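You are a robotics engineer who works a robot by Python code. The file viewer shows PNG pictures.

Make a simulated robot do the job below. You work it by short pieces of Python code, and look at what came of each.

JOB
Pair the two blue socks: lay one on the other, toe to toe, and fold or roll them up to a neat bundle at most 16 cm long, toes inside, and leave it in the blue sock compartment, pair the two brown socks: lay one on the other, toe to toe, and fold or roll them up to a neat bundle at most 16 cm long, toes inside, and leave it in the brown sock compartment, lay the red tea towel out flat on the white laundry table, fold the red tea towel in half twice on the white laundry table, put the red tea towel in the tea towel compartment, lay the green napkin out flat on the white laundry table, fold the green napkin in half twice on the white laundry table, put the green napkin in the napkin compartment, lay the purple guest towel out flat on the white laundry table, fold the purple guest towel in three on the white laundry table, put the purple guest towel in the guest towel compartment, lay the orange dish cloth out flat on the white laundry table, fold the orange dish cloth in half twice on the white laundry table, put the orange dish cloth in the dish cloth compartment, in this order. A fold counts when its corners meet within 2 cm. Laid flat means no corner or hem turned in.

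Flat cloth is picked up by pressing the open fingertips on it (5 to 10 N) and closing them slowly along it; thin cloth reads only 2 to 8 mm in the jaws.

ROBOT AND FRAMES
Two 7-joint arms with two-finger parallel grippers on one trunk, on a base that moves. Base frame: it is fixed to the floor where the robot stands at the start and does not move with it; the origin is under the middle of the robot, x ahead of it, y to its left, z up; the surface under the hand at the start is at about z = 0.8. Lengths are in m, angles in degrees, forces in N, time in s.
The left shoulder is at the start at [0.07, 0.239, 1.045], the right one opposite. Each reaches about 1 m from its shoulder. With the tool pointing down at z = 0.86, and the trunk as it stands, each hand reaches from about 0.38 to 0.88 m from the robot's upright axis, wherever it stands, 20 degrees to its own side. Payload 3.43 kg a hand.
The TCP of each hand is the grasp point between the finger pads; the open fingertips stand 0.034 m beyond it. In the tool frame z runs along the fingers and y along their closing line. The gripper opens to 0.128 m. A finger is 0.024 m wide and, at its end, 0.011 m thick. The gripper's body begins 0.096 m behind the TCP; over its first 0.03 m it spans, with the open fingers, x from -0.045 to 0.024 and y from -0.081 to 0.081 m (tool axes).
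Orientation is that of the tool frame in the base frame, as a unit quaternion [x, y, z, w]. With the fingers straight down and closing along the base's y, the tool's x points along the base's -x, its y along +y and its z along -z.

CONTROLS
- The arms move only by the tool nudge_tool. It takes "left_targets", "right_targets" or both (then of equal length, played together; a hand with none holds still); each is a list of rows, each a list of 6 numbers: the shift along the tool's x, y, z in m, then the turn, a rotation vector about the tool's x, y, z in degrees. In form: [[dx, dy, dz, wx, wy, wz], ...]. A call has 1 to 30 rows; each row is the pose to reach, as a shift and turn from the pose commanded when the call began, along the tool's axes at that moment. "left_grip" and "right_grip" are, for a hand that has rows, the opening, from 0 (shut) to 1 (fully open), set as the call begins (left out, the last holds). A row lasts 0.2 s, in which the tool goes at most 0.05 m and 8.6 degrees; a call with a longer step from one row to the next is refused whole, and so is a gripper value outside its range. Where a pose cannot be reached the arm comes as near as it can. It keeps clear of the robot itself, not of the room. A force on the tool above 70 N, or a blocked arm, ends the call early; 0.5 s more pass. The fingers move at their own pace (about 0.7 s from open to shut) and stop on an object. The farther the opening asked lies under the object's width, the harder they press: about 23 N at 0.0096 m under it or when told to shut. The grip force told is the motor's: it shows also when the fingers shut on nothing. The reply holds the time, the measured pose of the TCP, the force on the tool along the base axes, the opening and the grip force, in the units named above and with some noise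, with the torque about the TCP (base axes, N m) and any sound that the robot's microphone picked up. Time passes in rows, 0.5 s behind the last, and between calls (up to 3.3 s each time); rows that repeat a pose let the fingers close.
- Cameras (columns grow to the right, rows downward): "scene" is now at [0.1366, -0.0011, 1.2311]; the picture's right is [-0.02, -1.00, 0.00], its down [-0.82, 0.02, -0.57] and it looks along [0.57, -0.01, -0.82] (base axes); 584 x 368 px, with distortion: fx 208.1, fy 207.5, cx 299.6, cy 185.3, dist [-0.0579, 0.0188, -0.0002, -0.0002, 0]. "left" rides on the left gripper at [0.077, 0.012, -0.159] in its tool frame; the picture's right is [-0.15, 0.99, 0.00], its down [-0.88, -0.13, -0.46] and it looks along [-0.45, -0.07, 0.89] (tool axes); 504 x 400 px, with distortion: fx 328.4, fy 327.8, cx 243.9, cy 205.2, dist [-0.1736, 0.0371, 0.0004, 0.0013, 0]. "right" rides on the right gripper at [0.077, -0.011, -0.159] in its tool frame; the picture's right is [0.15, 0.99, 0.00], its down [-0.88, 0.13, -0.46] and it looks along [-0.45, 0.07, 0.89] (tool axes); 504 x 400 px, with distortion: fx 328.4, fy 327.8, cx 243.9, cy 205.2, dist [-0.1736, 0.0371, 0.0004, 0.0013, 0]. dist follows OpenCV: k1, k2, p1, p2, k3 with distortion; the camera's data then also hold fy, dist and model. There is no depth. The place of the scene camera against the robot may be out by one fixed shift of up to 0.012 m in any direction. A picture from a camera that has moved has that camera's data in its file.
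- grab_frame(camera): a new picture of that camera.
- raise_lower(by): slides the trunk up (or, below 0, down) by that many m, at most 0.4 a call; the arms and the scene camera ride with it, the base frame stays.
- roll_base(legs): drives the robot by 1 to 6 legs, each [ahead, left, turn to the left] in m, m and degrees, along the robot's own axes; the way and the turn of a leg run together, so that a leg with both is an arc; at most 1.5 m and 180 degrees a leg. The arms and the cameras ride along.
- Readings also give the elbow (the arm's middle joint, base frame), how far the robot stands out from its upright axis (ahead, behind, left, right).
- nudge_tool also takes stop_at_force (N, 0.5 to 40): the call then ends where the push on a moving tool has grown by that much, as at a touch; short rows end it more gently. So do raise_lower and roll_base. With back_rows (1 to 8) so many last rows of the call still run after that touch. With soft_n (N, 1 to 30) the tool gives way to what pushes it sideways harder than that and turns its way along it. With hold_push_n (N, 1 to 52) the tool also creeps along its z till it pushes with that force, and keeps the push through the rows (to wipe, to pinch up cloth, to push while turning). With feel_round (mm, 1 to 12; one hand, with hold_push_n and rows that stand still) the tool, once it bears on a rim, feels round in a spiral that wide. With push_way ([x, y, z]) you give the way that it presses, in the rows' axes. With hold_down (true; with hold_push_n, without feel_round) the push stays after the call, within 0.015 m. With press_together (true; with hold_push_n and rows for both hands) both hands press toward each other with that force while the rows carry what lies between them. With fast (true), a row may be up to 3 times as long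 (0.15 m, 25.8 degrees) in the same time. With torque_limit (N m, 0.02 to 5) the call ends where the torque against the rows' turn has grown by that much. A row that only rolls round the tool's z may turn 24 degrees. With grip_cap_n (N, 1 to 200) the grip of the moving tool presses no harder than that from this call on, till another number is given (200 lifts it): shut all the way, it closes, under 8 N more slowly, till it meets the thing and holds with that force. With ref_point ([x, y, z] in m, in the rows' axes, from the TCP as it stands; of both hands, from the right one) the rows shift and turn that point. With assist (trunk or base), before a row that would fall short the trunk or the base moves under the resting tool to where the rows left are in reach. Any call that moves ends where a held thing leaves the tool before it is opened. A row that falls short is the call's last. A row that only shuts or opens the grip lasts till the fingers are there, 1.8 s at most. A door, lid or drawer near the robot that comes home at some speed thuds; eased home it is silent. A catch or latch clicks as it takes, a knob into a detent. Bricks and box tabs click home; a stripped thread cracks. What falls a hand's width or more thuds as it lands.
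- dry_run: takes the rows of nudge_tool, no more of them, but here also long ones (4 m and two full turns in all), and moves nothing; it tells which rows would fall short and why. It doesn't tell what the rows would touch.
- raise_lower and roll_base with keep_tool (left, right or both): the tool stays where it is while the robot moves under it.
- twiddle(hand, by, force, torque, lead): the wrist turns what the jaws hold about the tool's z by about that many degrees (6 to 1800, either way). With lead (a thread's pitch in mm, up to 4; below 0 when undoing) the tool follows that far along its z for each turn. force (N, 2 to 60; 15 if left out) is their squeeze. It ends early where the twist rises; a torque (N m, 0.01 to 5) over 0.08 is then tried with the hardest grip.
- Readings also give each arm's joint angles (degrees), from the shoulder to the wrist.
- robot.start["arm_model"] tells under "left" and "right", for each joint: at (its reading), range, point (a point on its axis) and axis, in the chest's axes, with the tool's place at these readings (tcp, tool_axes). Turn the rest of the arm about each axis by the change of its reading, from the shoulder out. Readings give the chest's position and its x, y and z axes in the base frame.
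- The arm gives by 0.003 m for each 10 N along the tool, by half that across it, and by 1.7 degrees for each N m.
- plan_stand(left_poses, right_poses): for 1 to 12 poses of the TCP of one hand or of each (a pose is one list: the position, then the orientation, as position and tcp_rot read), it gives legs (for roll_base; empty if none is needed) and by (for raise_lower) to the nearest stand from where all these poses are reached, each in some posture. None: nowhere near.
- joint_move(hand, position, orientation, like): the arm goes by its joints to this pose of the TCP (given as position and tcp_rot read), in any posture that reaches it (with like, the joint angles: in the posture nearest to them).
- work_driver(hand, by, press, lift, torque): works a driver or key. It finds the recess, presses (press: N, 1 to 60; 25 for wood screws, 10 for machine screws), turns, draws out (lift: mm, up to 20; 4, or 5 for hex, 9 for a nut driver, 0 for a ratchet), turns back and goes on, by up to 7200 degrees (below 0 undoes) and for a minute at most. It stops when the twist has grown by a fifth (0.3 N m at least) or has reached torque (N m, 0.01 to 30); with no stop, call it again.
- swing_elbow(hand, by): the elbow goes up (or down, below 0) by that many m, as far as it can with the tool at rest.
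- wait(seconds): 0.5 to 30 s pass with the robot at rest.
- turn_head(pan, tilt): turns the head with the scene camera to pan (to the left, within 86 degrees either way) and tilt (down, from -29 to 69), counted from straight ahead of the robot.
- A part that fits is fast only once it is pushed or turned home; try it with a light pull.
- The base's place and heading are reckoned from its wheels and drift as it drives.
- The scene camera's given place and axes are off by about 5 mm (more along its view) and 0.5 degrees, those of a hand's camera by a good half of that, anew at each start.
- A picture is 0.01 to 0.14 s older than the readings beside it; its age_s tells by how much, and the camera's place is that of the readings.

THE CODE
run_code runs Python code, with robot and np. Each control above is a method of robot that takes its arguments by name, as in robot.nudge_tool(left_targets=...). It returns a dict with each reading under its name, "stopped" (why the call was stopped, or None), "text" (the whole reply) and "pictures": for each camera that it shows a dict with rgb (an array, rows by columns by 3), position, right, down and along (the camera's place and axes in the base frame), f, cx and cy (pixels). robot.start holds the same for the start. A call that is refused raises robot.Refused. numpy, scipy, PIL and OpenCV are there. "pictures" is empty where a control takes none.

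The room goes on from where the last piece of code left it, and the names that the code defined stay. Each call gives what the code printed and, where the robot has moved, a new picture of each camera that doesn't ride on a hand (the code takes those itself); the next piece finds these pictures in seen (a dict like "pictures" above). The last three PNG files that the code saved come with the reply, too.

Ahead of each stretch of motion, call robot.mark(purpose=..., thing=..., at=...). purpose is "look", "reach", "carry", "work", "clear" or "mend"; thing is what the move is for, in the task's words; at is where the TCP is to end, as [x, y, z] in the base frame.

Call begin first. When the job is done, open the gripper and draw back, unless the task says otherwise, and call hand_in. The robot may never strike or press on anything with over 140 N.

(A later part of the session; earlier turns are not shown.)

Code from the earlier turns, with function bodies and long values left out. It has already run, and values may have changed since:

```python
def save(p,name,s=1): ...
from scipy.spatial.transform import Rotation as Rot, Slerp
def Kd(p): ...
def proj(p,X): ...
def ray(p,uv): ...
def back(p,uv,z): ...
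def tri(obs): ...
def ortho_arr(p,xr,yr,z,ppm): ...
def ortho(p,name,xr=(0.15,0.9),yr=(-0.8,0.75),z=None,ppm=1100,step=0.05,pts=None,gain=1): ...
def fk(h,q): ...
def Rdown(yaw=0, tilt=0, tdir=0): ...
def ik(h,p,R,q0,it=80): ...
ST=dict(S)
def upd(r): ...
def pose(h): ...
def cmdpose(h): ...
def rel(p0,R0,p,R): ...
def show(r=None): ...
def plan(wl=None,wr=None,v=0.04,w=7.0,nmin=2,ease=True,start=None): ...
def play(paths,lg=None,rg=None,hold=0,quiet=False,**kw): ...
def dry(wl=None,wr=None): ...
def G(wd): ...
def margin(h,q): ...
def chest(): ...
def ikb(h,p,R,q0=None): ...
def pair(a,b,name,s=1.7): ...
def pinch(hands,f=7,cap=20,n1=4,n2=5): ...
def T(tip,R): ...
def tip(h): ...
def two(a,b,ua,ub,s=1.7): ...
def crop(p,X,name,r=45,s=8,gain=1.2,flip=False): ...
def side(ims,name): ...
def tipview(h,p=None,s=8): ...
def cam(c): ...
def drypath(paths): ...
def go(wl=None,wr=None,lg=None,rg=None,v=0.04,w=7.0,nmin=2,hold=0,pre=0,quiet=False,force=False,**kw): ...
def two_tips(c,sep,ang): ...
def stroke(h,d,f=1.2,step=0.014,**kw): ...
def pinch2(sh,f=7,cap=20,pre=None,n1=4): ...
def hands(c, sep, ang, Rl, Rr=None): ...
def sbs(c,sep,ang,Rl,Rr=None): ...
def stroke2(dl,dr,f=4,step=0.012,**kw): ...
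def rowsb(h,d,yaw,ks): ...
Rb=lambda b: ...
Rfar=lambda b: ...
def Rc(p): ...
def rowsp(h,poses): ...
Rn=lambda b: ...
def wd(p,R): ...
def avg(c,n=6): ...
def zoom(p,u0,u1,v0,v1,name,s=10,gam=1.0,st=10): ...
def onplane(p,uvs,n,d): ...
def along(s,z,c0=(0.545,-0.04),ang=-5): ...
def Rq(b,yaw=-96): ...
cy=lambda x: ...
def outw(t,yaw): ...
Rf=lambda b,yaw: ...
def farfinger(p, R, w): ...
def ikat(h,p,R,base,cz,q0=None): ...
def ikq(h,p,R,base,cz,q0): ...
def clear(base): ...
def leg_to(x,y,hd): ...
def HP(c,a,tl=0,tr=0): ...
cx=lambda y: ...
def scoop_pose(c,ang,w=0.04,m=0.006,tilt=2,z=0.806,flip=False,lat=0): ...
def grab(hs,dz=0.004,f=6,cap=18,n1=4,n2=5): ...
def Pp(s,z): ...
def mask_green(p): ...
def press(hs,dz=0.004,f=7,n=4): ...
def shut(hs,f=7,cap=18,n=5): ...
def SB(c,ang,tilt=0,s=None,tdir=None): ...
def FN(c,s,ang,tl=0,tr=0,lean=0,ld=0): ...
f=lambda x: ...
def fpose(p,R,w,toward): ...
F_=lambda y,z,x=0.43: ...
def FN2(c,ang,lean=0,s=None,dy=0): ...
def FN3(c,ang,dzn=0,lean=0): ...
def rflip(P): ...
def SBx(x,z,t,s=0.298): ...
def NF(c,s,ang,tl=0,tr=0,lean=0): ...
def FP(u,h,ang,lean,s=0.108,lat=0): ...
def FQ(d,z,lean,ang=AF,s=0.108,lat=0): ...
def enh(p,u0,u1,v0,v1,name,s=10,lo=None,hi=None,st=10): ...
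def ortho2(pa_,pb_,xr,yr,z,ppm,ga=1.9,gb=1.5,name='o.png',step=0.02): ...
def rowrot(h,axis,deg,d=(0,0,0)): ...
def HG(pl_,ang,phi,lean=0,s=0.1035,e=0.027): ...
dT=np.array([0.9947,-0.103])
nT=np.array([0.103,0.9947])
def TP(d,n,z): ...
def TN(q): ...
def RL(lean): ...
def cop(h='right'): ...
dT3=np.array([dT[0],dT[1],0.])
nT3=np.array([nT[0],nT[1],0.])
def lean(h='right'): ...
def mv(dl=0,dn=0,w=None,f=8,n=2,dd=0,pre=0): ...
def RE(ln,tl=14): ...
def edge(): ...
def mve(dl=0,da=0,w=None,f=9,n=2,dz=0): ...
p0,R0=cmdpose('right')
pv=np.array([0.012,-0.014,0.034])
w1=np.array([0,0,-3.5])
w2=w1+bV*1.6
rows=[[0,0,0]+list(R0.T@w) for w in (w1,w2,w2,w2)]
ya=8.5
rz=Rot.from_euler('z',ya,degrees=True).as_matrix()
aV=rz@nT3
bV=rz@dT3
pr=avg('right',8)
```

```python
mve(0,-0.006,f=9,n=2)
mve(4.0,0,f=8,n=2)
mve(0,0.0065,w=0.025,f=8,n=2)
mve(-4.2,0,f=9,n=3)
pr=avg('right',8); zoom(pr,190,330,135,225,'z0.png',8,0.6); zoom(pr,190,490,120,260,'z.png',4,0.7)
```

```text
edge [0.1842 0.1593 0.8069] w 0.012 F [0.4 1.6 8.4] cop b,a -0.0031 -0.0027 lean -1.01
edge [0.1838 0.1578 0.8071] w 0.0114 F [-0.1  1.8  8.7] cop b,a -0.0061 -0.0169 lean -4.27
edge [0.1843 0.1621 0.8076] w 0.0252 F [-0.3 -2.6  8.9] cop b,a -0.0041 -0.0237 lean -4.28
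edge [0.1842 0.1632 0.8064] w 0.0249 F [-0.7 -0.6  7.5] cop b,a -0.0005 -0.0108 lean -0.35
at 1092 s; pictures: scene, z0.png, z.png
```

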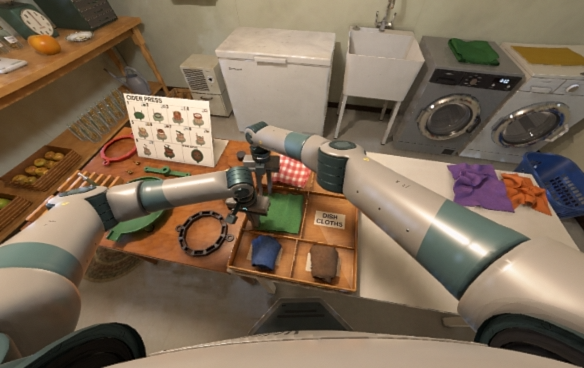

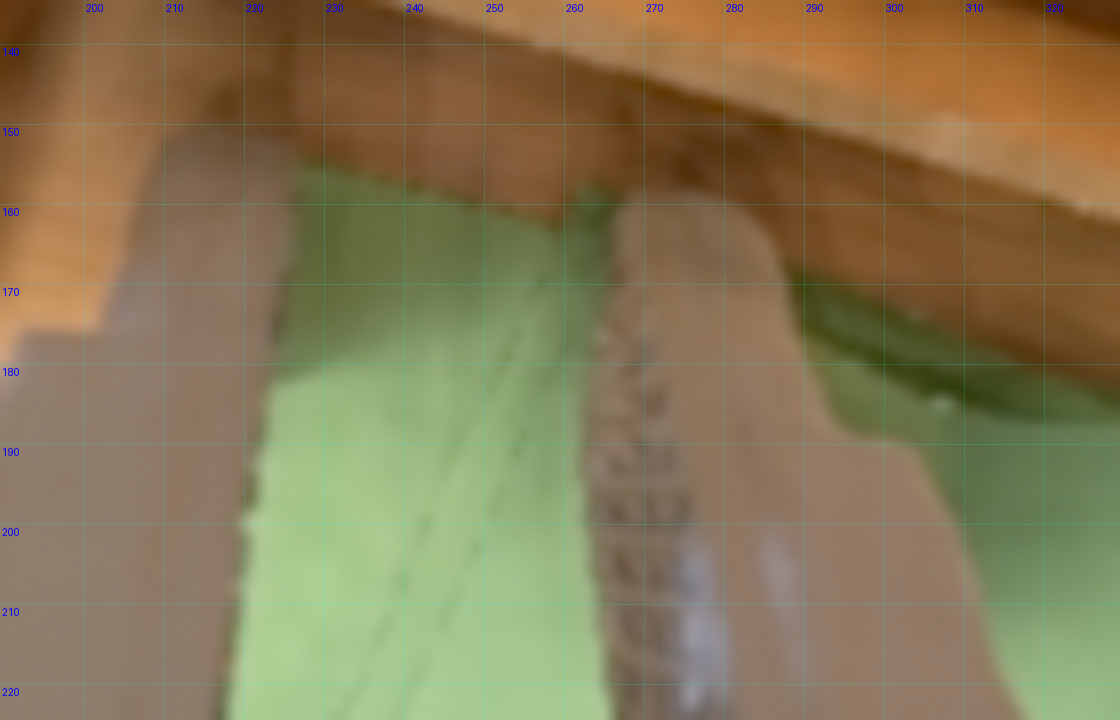

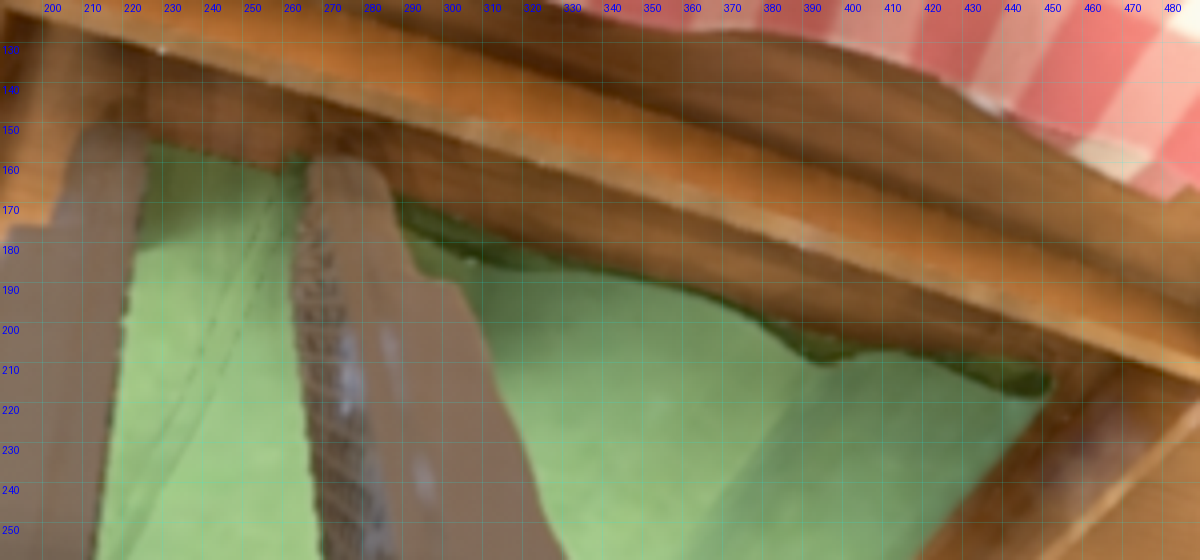

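```python
mve(-0.7,0,f=11,n=2)
mve(0,0.004,w=0.017,f=11,n=2)
pr=avg('right',6); zoom(pr,190,490,120,260,'z0.png',4,0.7)
mve(0,0.004,w=0.010,f=11,n=2)
pr=avg('right',8); zoom(pr,190,490,120,260,'z.png',4,0.7)
```

```text
edge [0.1842 0.1646 0.8061] w 0.0244 F [-2.5 -1.9 11.7] cop b,a -0.0019 0.0127 lean 0.11
edge [0.1841 0.1671 0.8064] w 0.0166 F [-0.6 -3.1 10.8] cop b,a -0.0018 0.014 lean 0.14
edge [0.1831 0.1732 0.8063] w 0.0098 F [-0.8 -0.9 12.9] cop b,a 0.0006 0.004 lean 0.13
at 1094 s; pictures: scene, z0.png, z.png
```

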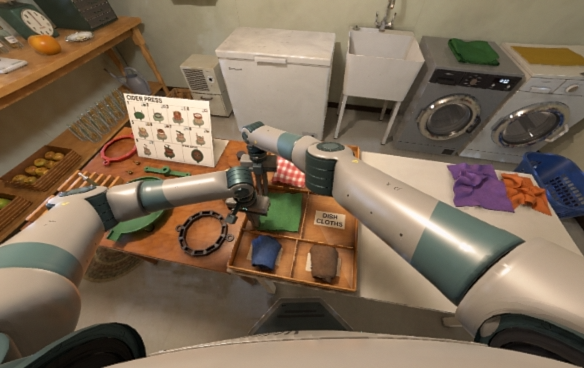

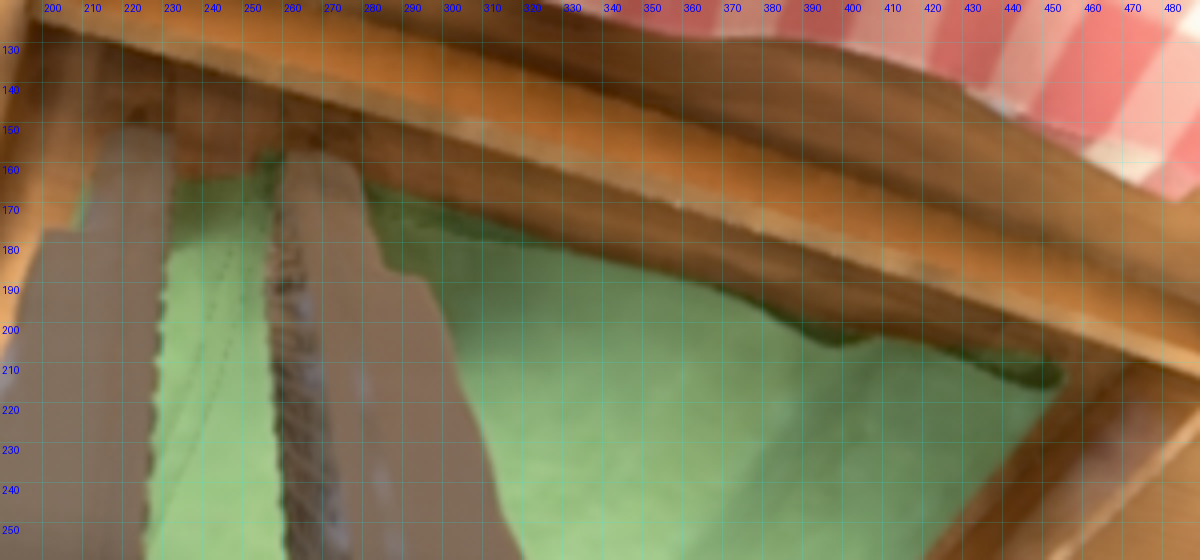

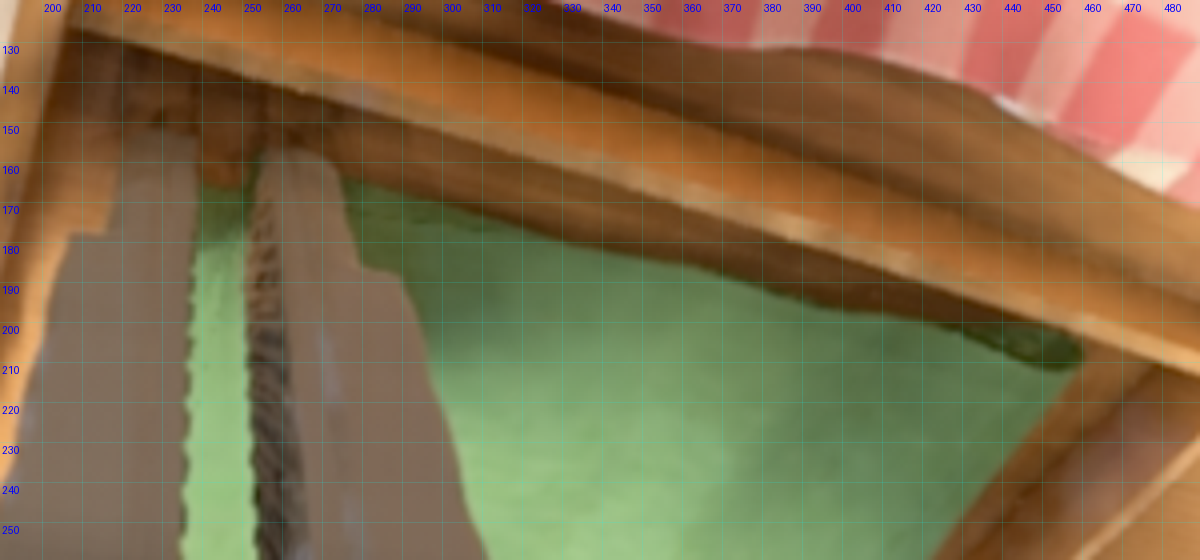

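```python
pr=avg('right',14); zoom(pr,195,305,135,215,'z0.png',10,0.5); save(pr,'a_r.png',2)
pl=avg('left',6); save(pl,'a_l.png',2)
```

```text
at 1094 s; pictures: z0.png, a_r.png, a_l.png
```

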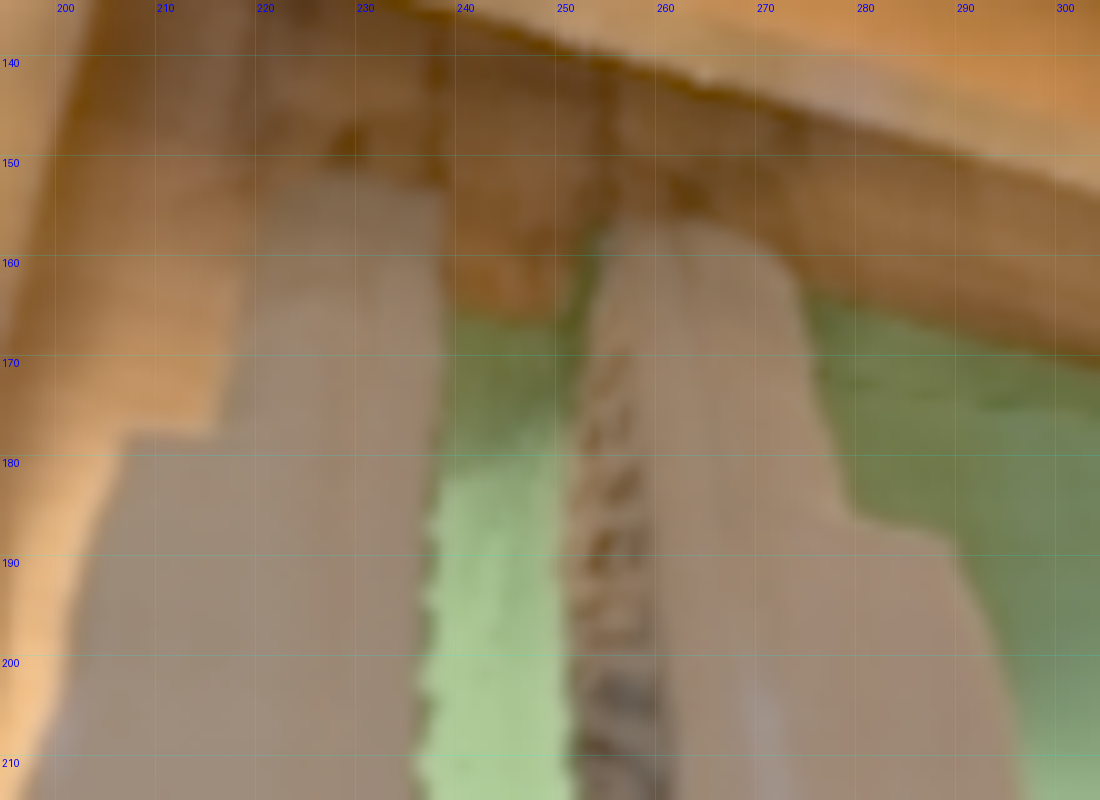

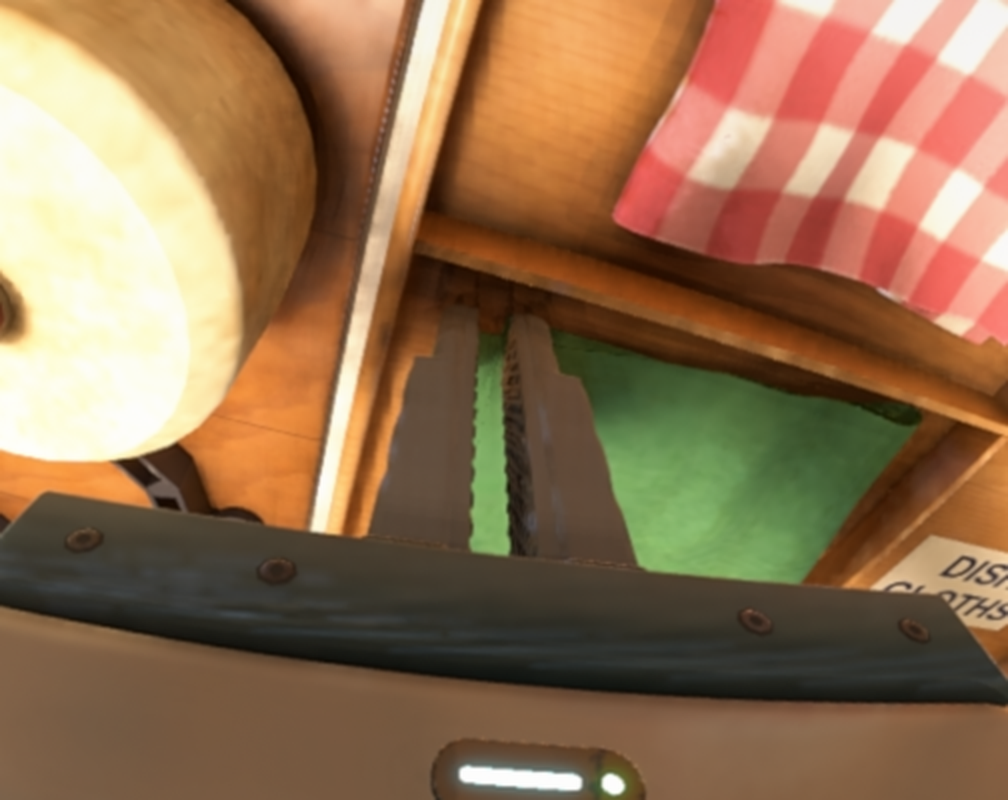

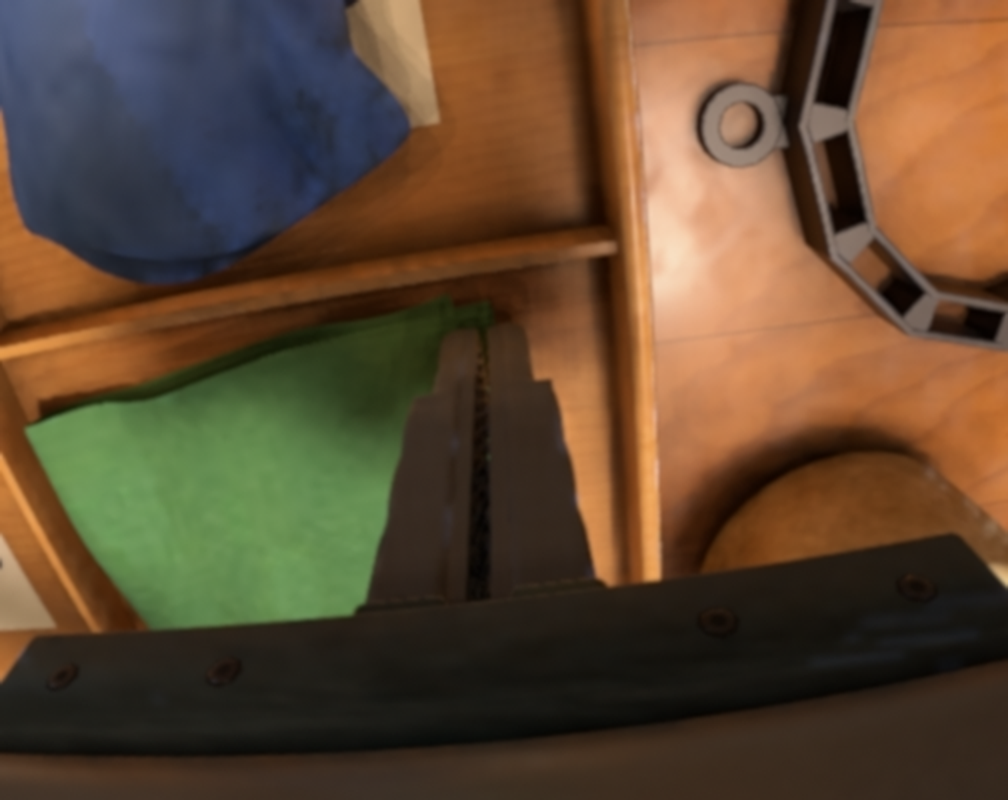

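```python
p0,R0=cmdpose('right'); pv=[0.012,0.008,0.034]
def rv(yaw,ln): return list(R0.T@(Rot.from_euler('z',yaw,degrees=True)*Rot.from_rotvec(bV*np.radians(ln))).as_rotvec(degrees=True))
sh=-nT3*0.004-dT3*0.002
rows=[list(R0.T@(sh*k))+rv(24*k,6) for k in (0,0.25,0.5,0.75,1,1)]
d_=robot.dry_run(right_targets=[[0,0,0]+rv(24,6)]); print(d_['text'][:300])
upd(robot.nudge_tool(right_targets=rows,hold_push_n=8,ref_point=pv,push_way=list(R0.T@np.array([0,0,-1.]))))
ya=32.5; rz=Rot.from_euler('z',ya,degrees=True).as_matrix(); aV=rz@nT3; bV=rz@dT3
edge()
pr=avg('right',10); zoom(pr,185,325,125,225,'z0.png',8,0.5); save(pr,'a_r.png',2)
```

```text
every row is in reach
edge [0.1769 0.1696 0.8072] w 0.0089 F [0.6 3.5 8.5] cop b,a -0.0046 -0.0184 lean -5.97
at 1096 s; pictures: scene, z0.png, a_r.png
```

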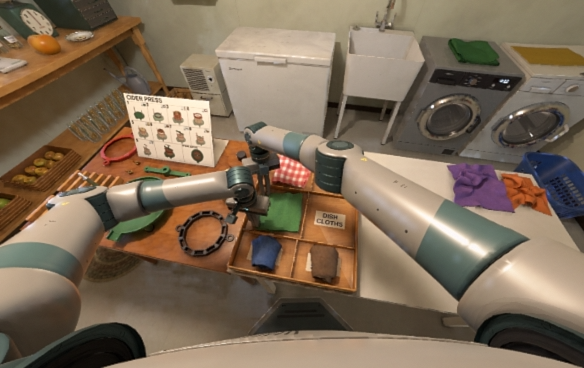

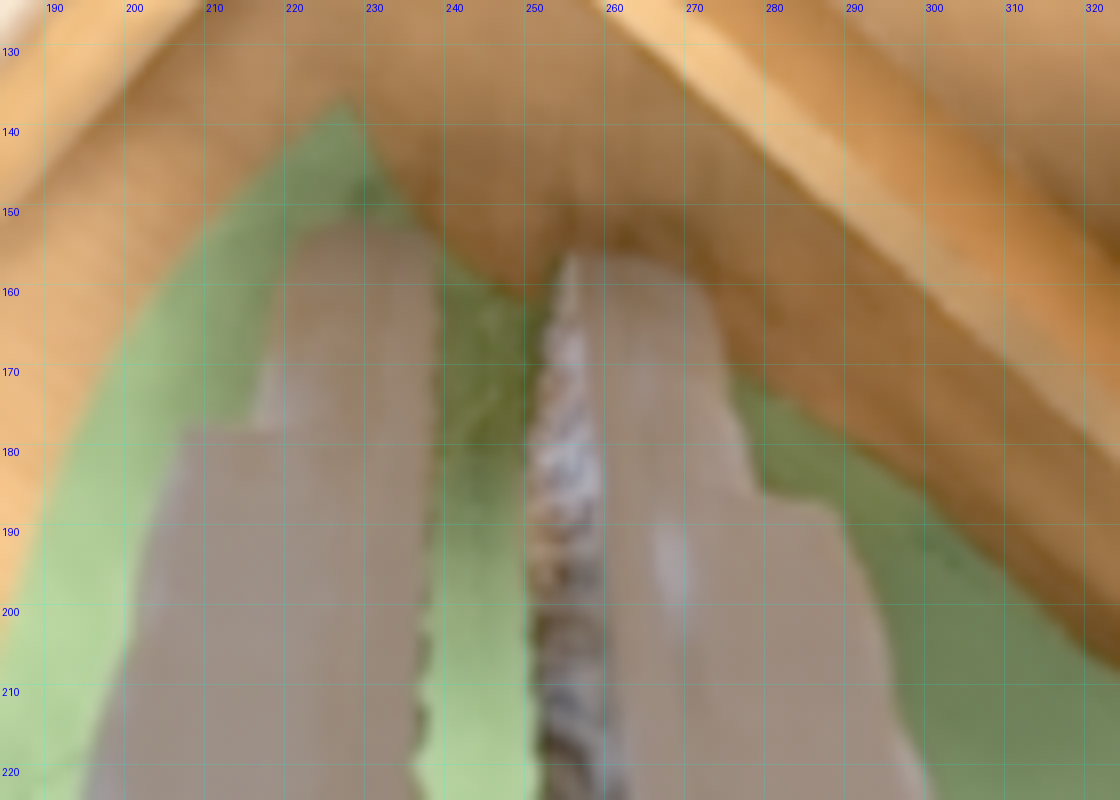

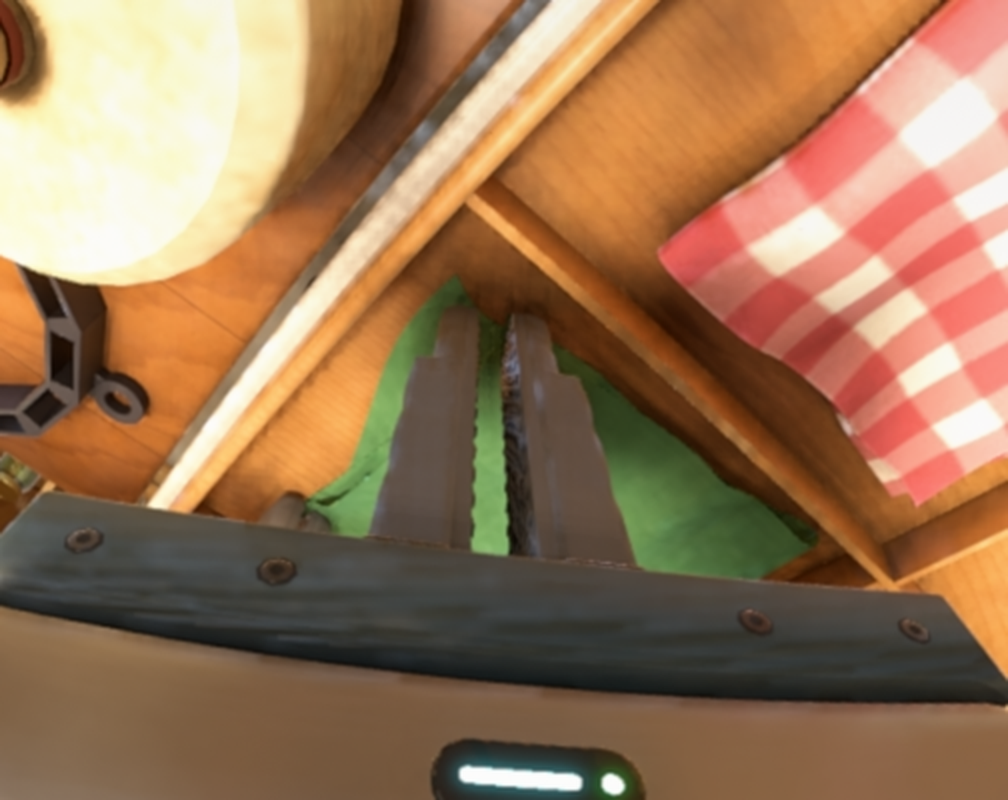

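```python
for uv in [(227,137),(238,153),(250,162),(253,159),(276,171),(300,186),(320,207),(205,157),(190,187),(230,151),(262,156)]: print(uv,np.round(TN(back(pr,[uv],0.8075)[0]),4))
ortho(pr,'o.png',(0.48,0.60),(0.56,0.68),0.8075,8000,0.01,gain=1.5)
```

```text
(227, 137) [0.1783 0.1848 0.8075]
(238, 153) [0.1744 0.1728 0.8075]
(250, 162) [0.1748 0.1632 0.8075]
(253, 159) [0.1779 0.1633 0.8075]
(276, 171) [0.1817 0.1472 0.8075]
(300, 186) [0.1846 0.1282 0.8075]
(320, 207) [0.1823 0.1061 0.8075]
(205, 157) [0.1571 0.1859 0.8075]
(190, 187) [0.1297 0.1789 0.8075]
(230, 151) [0.172  0.1773 0.8075]
(262, 156) [0.1835 0.1609 0.8075]
at 1096 s; pictures: o.png
```

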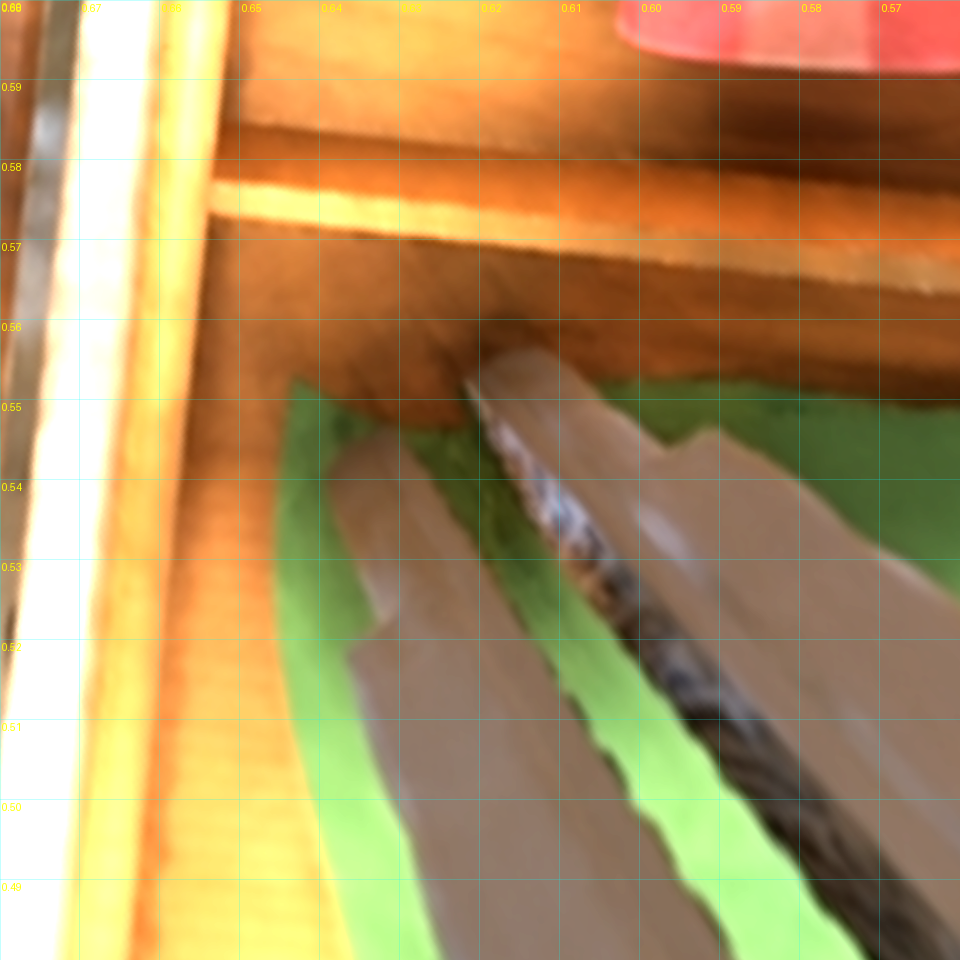

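```python
LT=Rdown(-5.9,20,-5.9)
EL=np.array([0.012,0,0.034])   # near edge of the left fingertip (tool +x is toward the robot)
print(LT[:,0],LT[:,2])
p0,R0=cmdpose('left'); M=np.array(TP(0.088,0.138,0.814))
go(wl=[(p0+[0,0,0.014],R0),(M+[0,0,0.008]-LT@EL,LT),(M-LT@EL,LT)],v=0.025,quiet=True)
p0,R0=cmdpose('left'); dn_=list(R0.T@np.array([0,0,-1.]))
upd(robot.nudge_tool(left_targets=[list(R0.T@np.array([0,0,-0.004]))+[0,0,0]]*4,hold_push_n=2.5,push_way=dn_))
p,R=pose('left'); print(np.round(TN(p+R@EL),4),ST['left_contact_force']); edge()
pr=avg('right',6); zoom(pr,170,400,115,280,'z0.png',5,0.6)
```

```text
[-0.9347  0.0966 -0.342 ] [ 0.3402 -0.0352 -0.9397]
[0.0895 0.1397 0.8083] [0.8, 0.7, 4.2]
edge [0.1769 0.1695 0.8072] w 0.0089 F [-0.5  4.3  8.6] cop b,a -0.003 -0.0201 lean -5.97
at 1099 s; pictures: scene, z0.png
```

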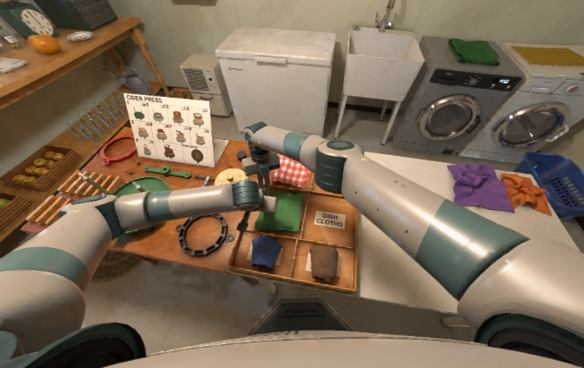

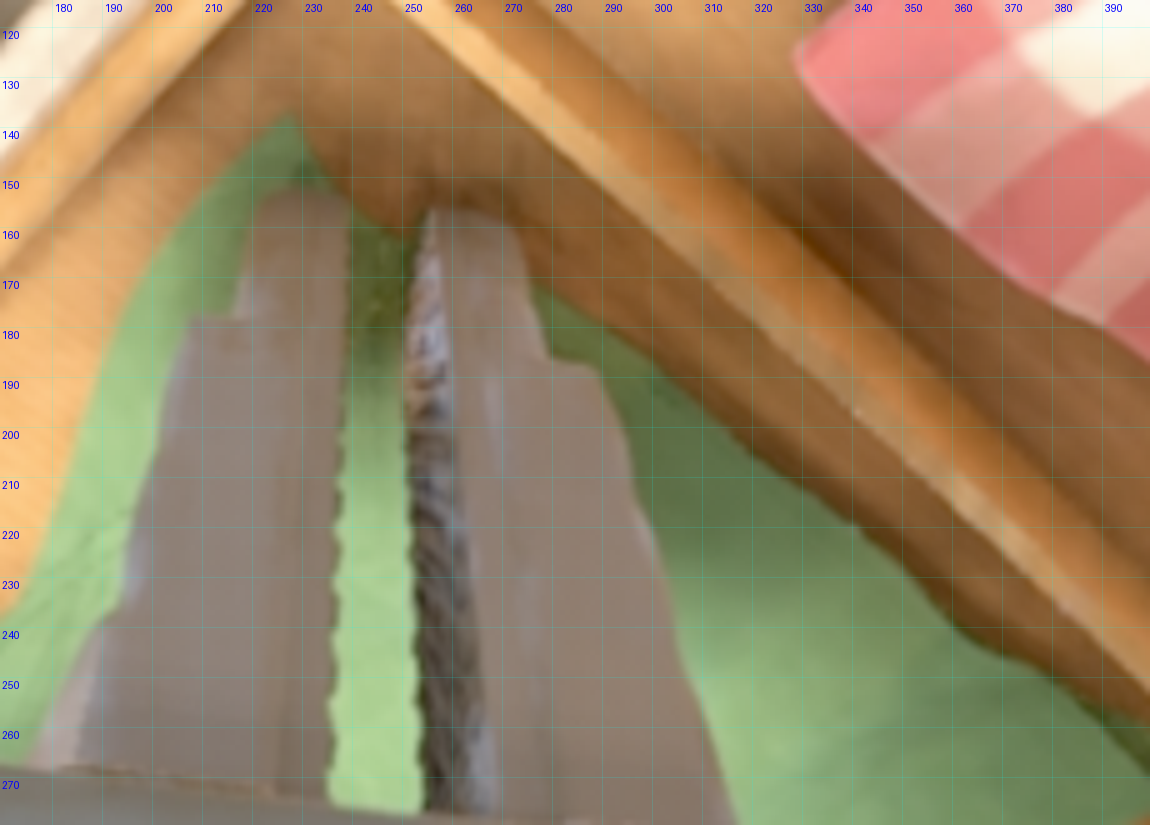

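```python
def lstroke(dd,dn,f=2.0,ks=(0.5,1,1)):
    p0,R0=cmdpose('left'); upd(robot.nudge_tool(left_targets=rowsb('left',dT*dd+nT*dn,0,ks),hold_push_n=f,push_way=list(R0.T@np.array([0,0,-1.]))))
    p,R=pose('left'); print('left',np.round(TN(p+R@EL),4),ST['left_contact_force'])
lstroke(-0.020,-0.003,2.0,(0.33,0.66,1,1)); edge()
pr=avg('right',8); zoom(pr,170,400,115,280,'z0.png',5,0.6)
pl=avg('left',6); save(pl,'a_l.png',2)
```

```text
left [0.0683 0.1372 0.8091] [1.0, -0.3, 3.3]
edge [0.1769 0.1695 0.8071] w 0.0089 F [0.2 3.2 8.7] cop b,a 0.0005 -0.0115 lean -5.97
at 1101 s; pictures: scene, z0.png, a_l.png
```

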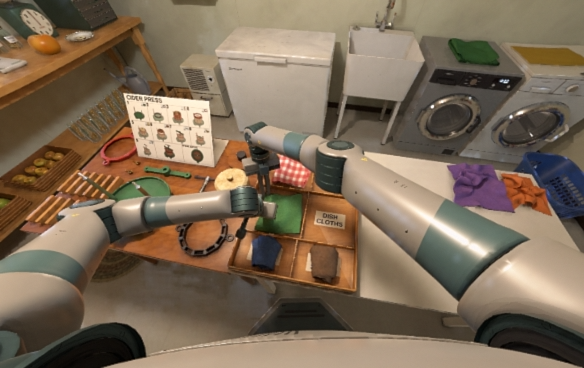

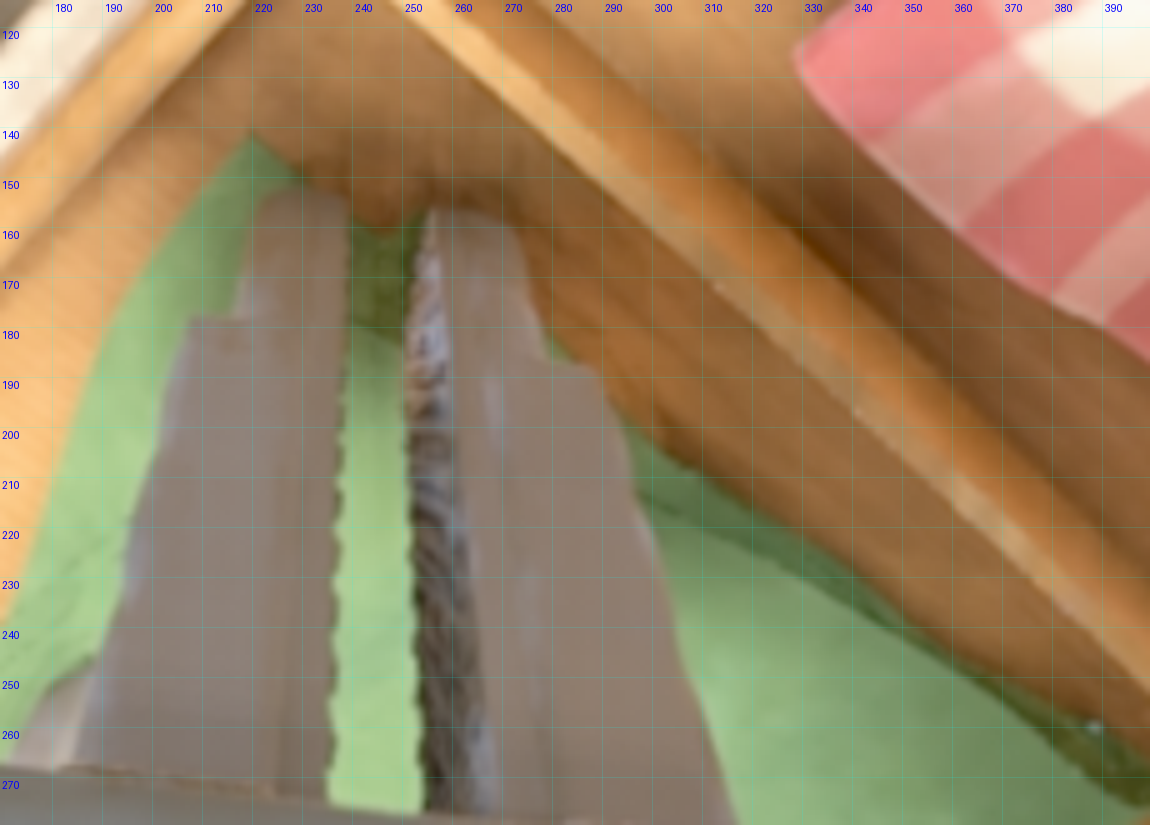

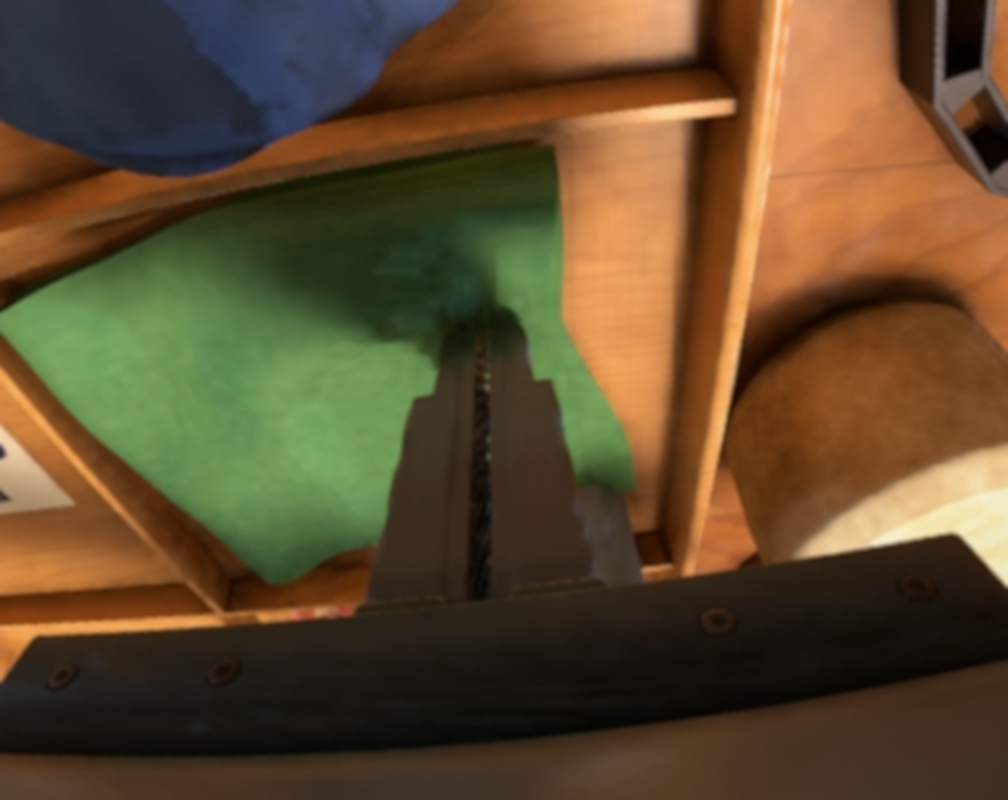

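```python
p0,R0=cmdpose('right'); pv=np.array([0.012,0.008,0.034])
ya=16.0; rz=Rot.from_euler('z',ya,degrees=True).as_matrix(); aV=rz@nT3; bV=rz@dT3
Rn=RE(1.5,4.0); w_=Rot.from_matrix(R0.T@Rn).as_rotvec(degrees=True); print(w_)
sh=-nT3*0.003-dT3*0.002
rows=[list(R0.T@(sh*k))+list(w_*k) for k in (0.33,0.66,1,1)]
upd(robot.nudge_tool(right_targets=rows,hold_push_n=8,ref_point=list(pv),push_way=list(R0.T@np.array([0,0,-1.])))); edge()
pr=avg('right',10); zoom(pr,185,345,125,235,'z0.png',7,0.55)
```

```text
[-1.8536 10.6174 17.092 ]
edge [0.1786 0.164  0.8074] w 0.0096 F [-0.3  0.1  9.1] cop b,a -0.0137 -0.0059 lean -1.06
at 1102 s; pictures: scene, z0.png
```

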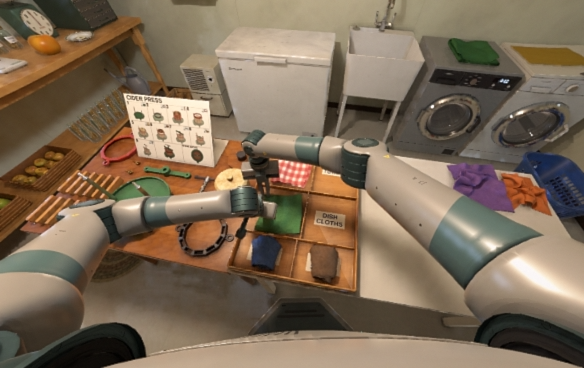

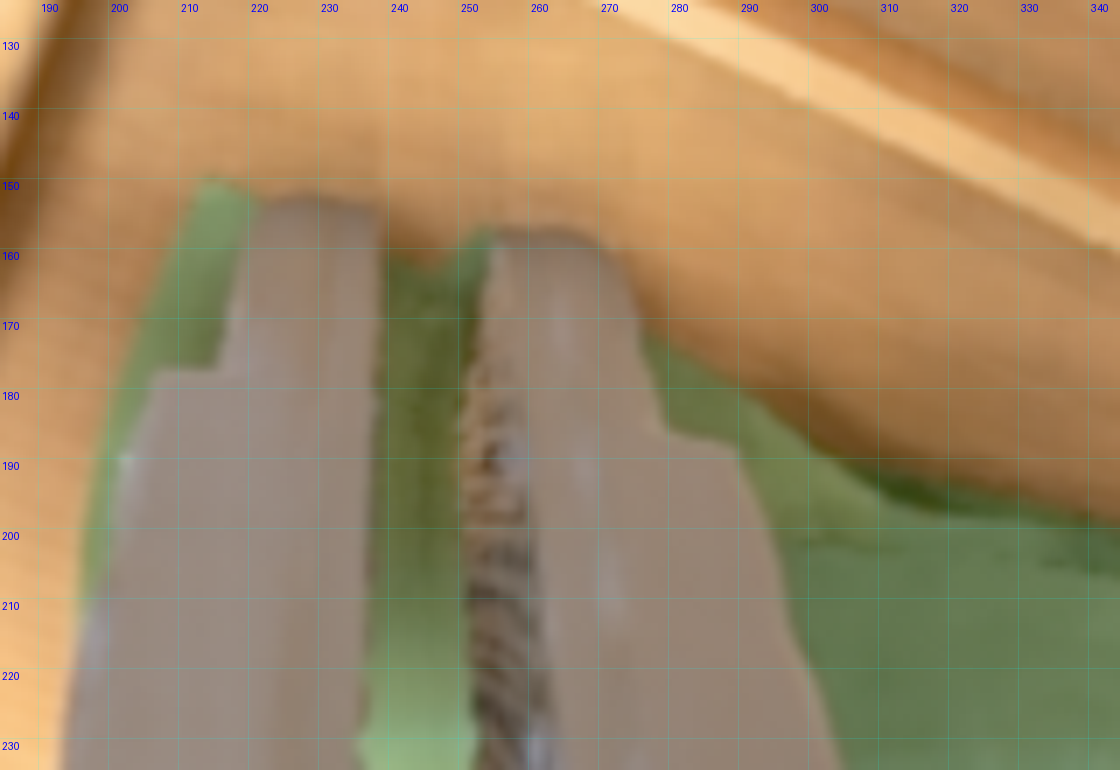

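```python
mve(0,0.003,w=0.0185,f=9,n=2)
mve(-3.6,0,f=11,n=3)
pr=avg('right',10); zoom(pr,185,345,125,235,'z0.png',7,0.55)
```

```text
edge [0.1771 0.1648 0.8073] w 0.0193 F [ 0.7 -2.3 10.1] cop b,a -0.0127 -0.01 lean -0.71
edge [0.1775 0.167  0.8073] w 0.0182 F [-0.9 -1.7 11.9] cop b,a 0.0035 0.0109 lean 2.15
at 1103 s; pictures: scene, z0.png
```

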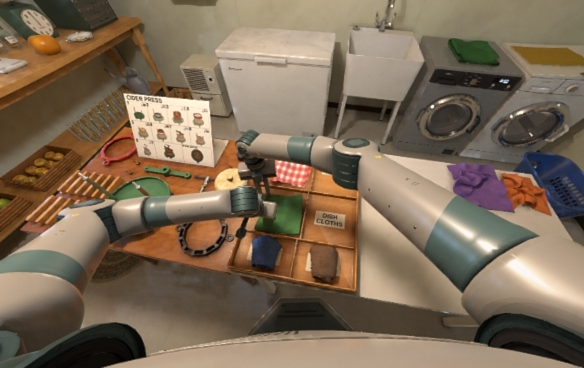

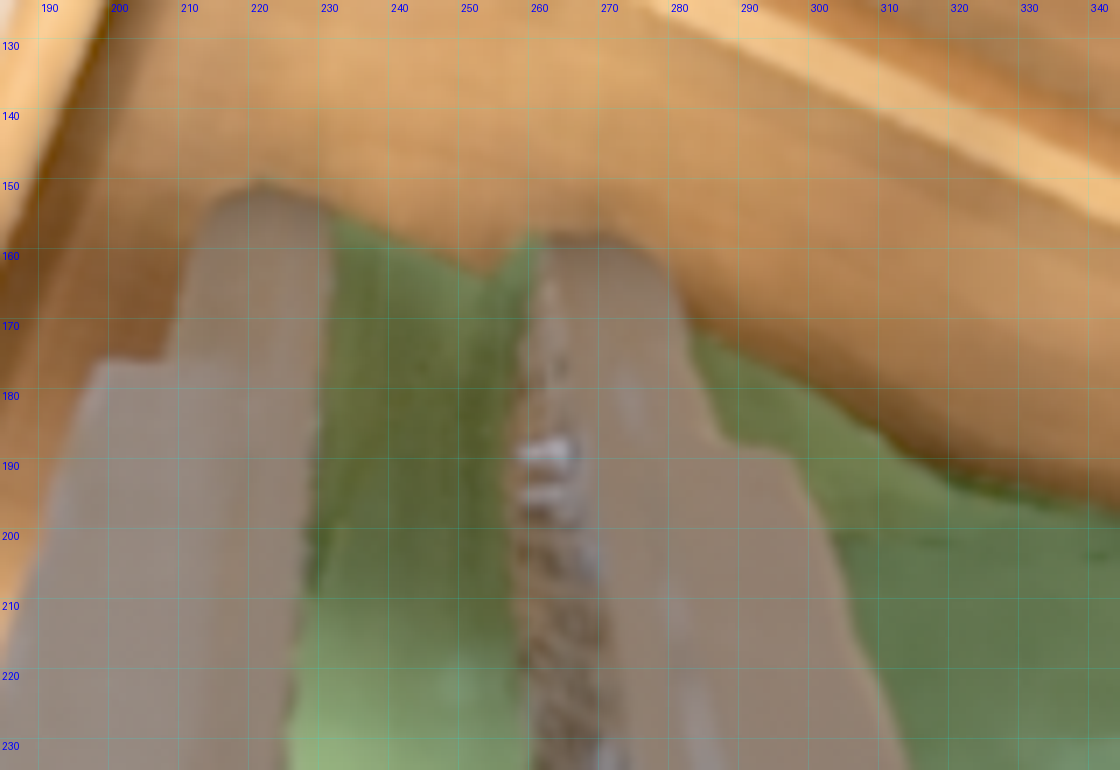

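```python
mve(0.6,0,f=12,n=2)
mve(-0.3,0.003,w=0.0105,f=12,n=2)
pr=avg('right',6); zoom(pr,190,490,120,270,'z0.png',4,0.6)
mve(-0.8,0.003,w=0.003,f=12,n=3)
pr=avg('right',8); zoom(pr,190,490,120,270,'z.png',4,0.6)
```

```text
edge [0.1774 0.167  0.8071] w 0.0183 F [ 0.  -2.3 11.5] cop b,a -0.0013 0.0173 lean 1.71
edge [0.1767 0.1707 0.8071] w 0.0095 F [-0.6 -3.3 11.9] cop b,a -0.0023 0.0133 lean 2.19
edge [0.1754 0.1728 0.8071] w 0.0023 F [ 0.8 -1.3 10.8] cop b,a 0.001 0.0016 lean 3.22
at 1106 s; pictures: scene, z0.png, z.png
```

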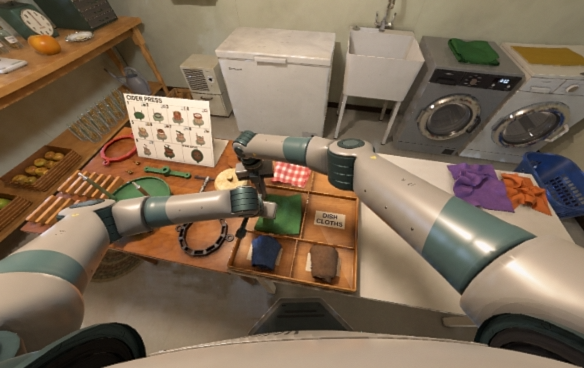

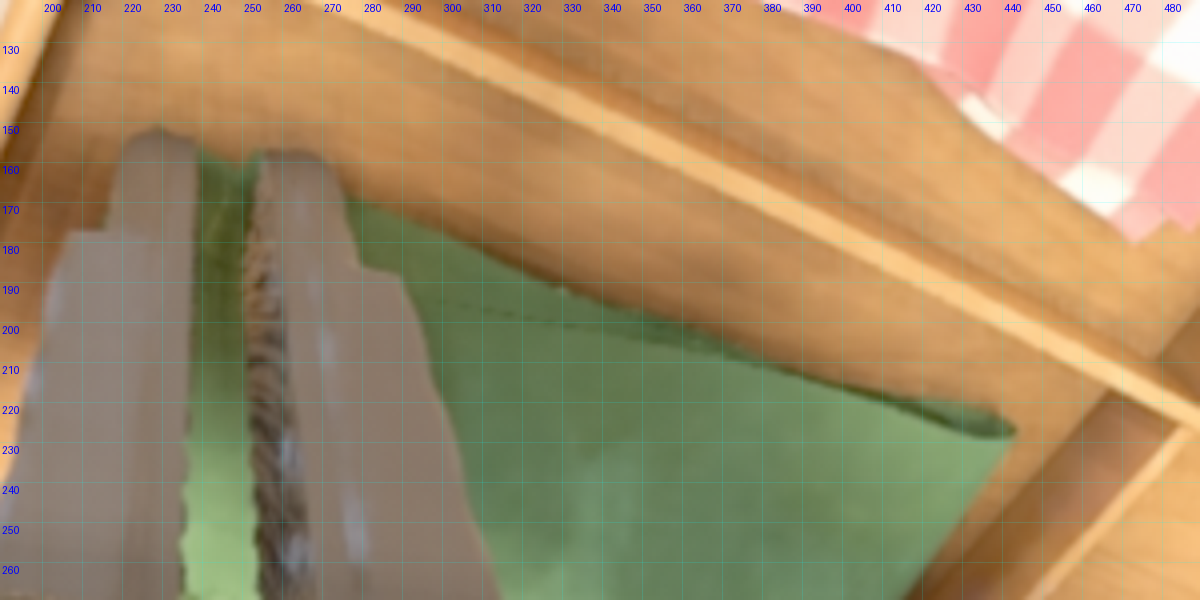

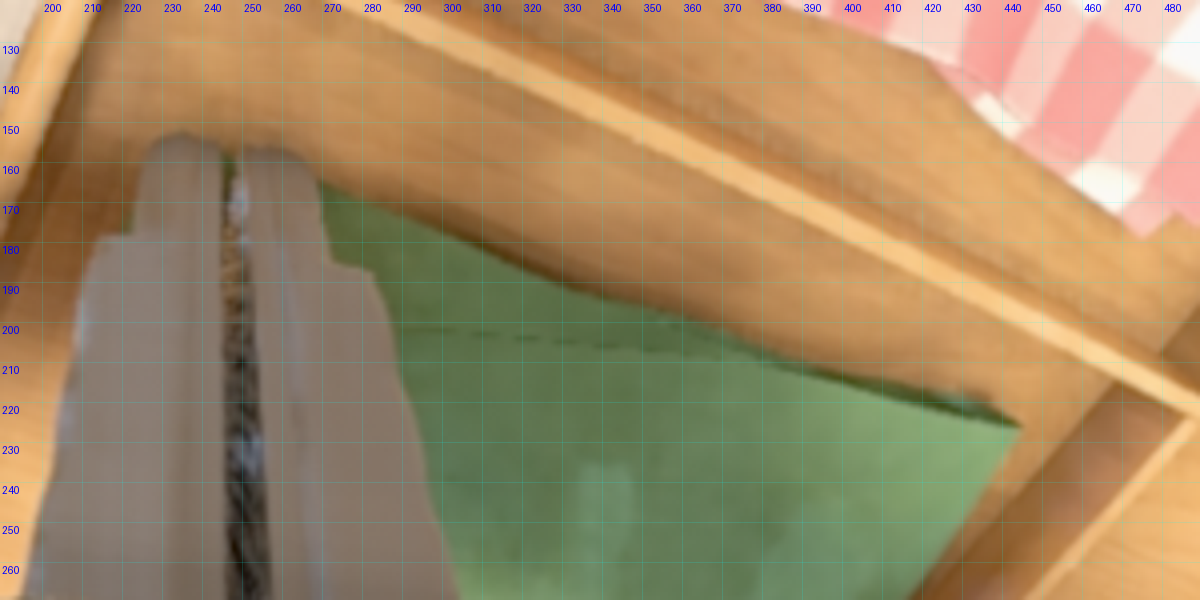

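```python
p0,R0=cmdpose('right')
go(wr=[(p0+[0,0,0.012],R0),T(TP(0.168,0.125,0.835),RL(0))],v=0.025,quiet=True)
pr=avg('right',10); zoom(pr,160,440,100,250,'z.png',4,0.7); zoom(pr,160,250,110,190,'e.png',11,0.8)
```

```text
at 1107 s; pictures: scene, z.png, e.png
```

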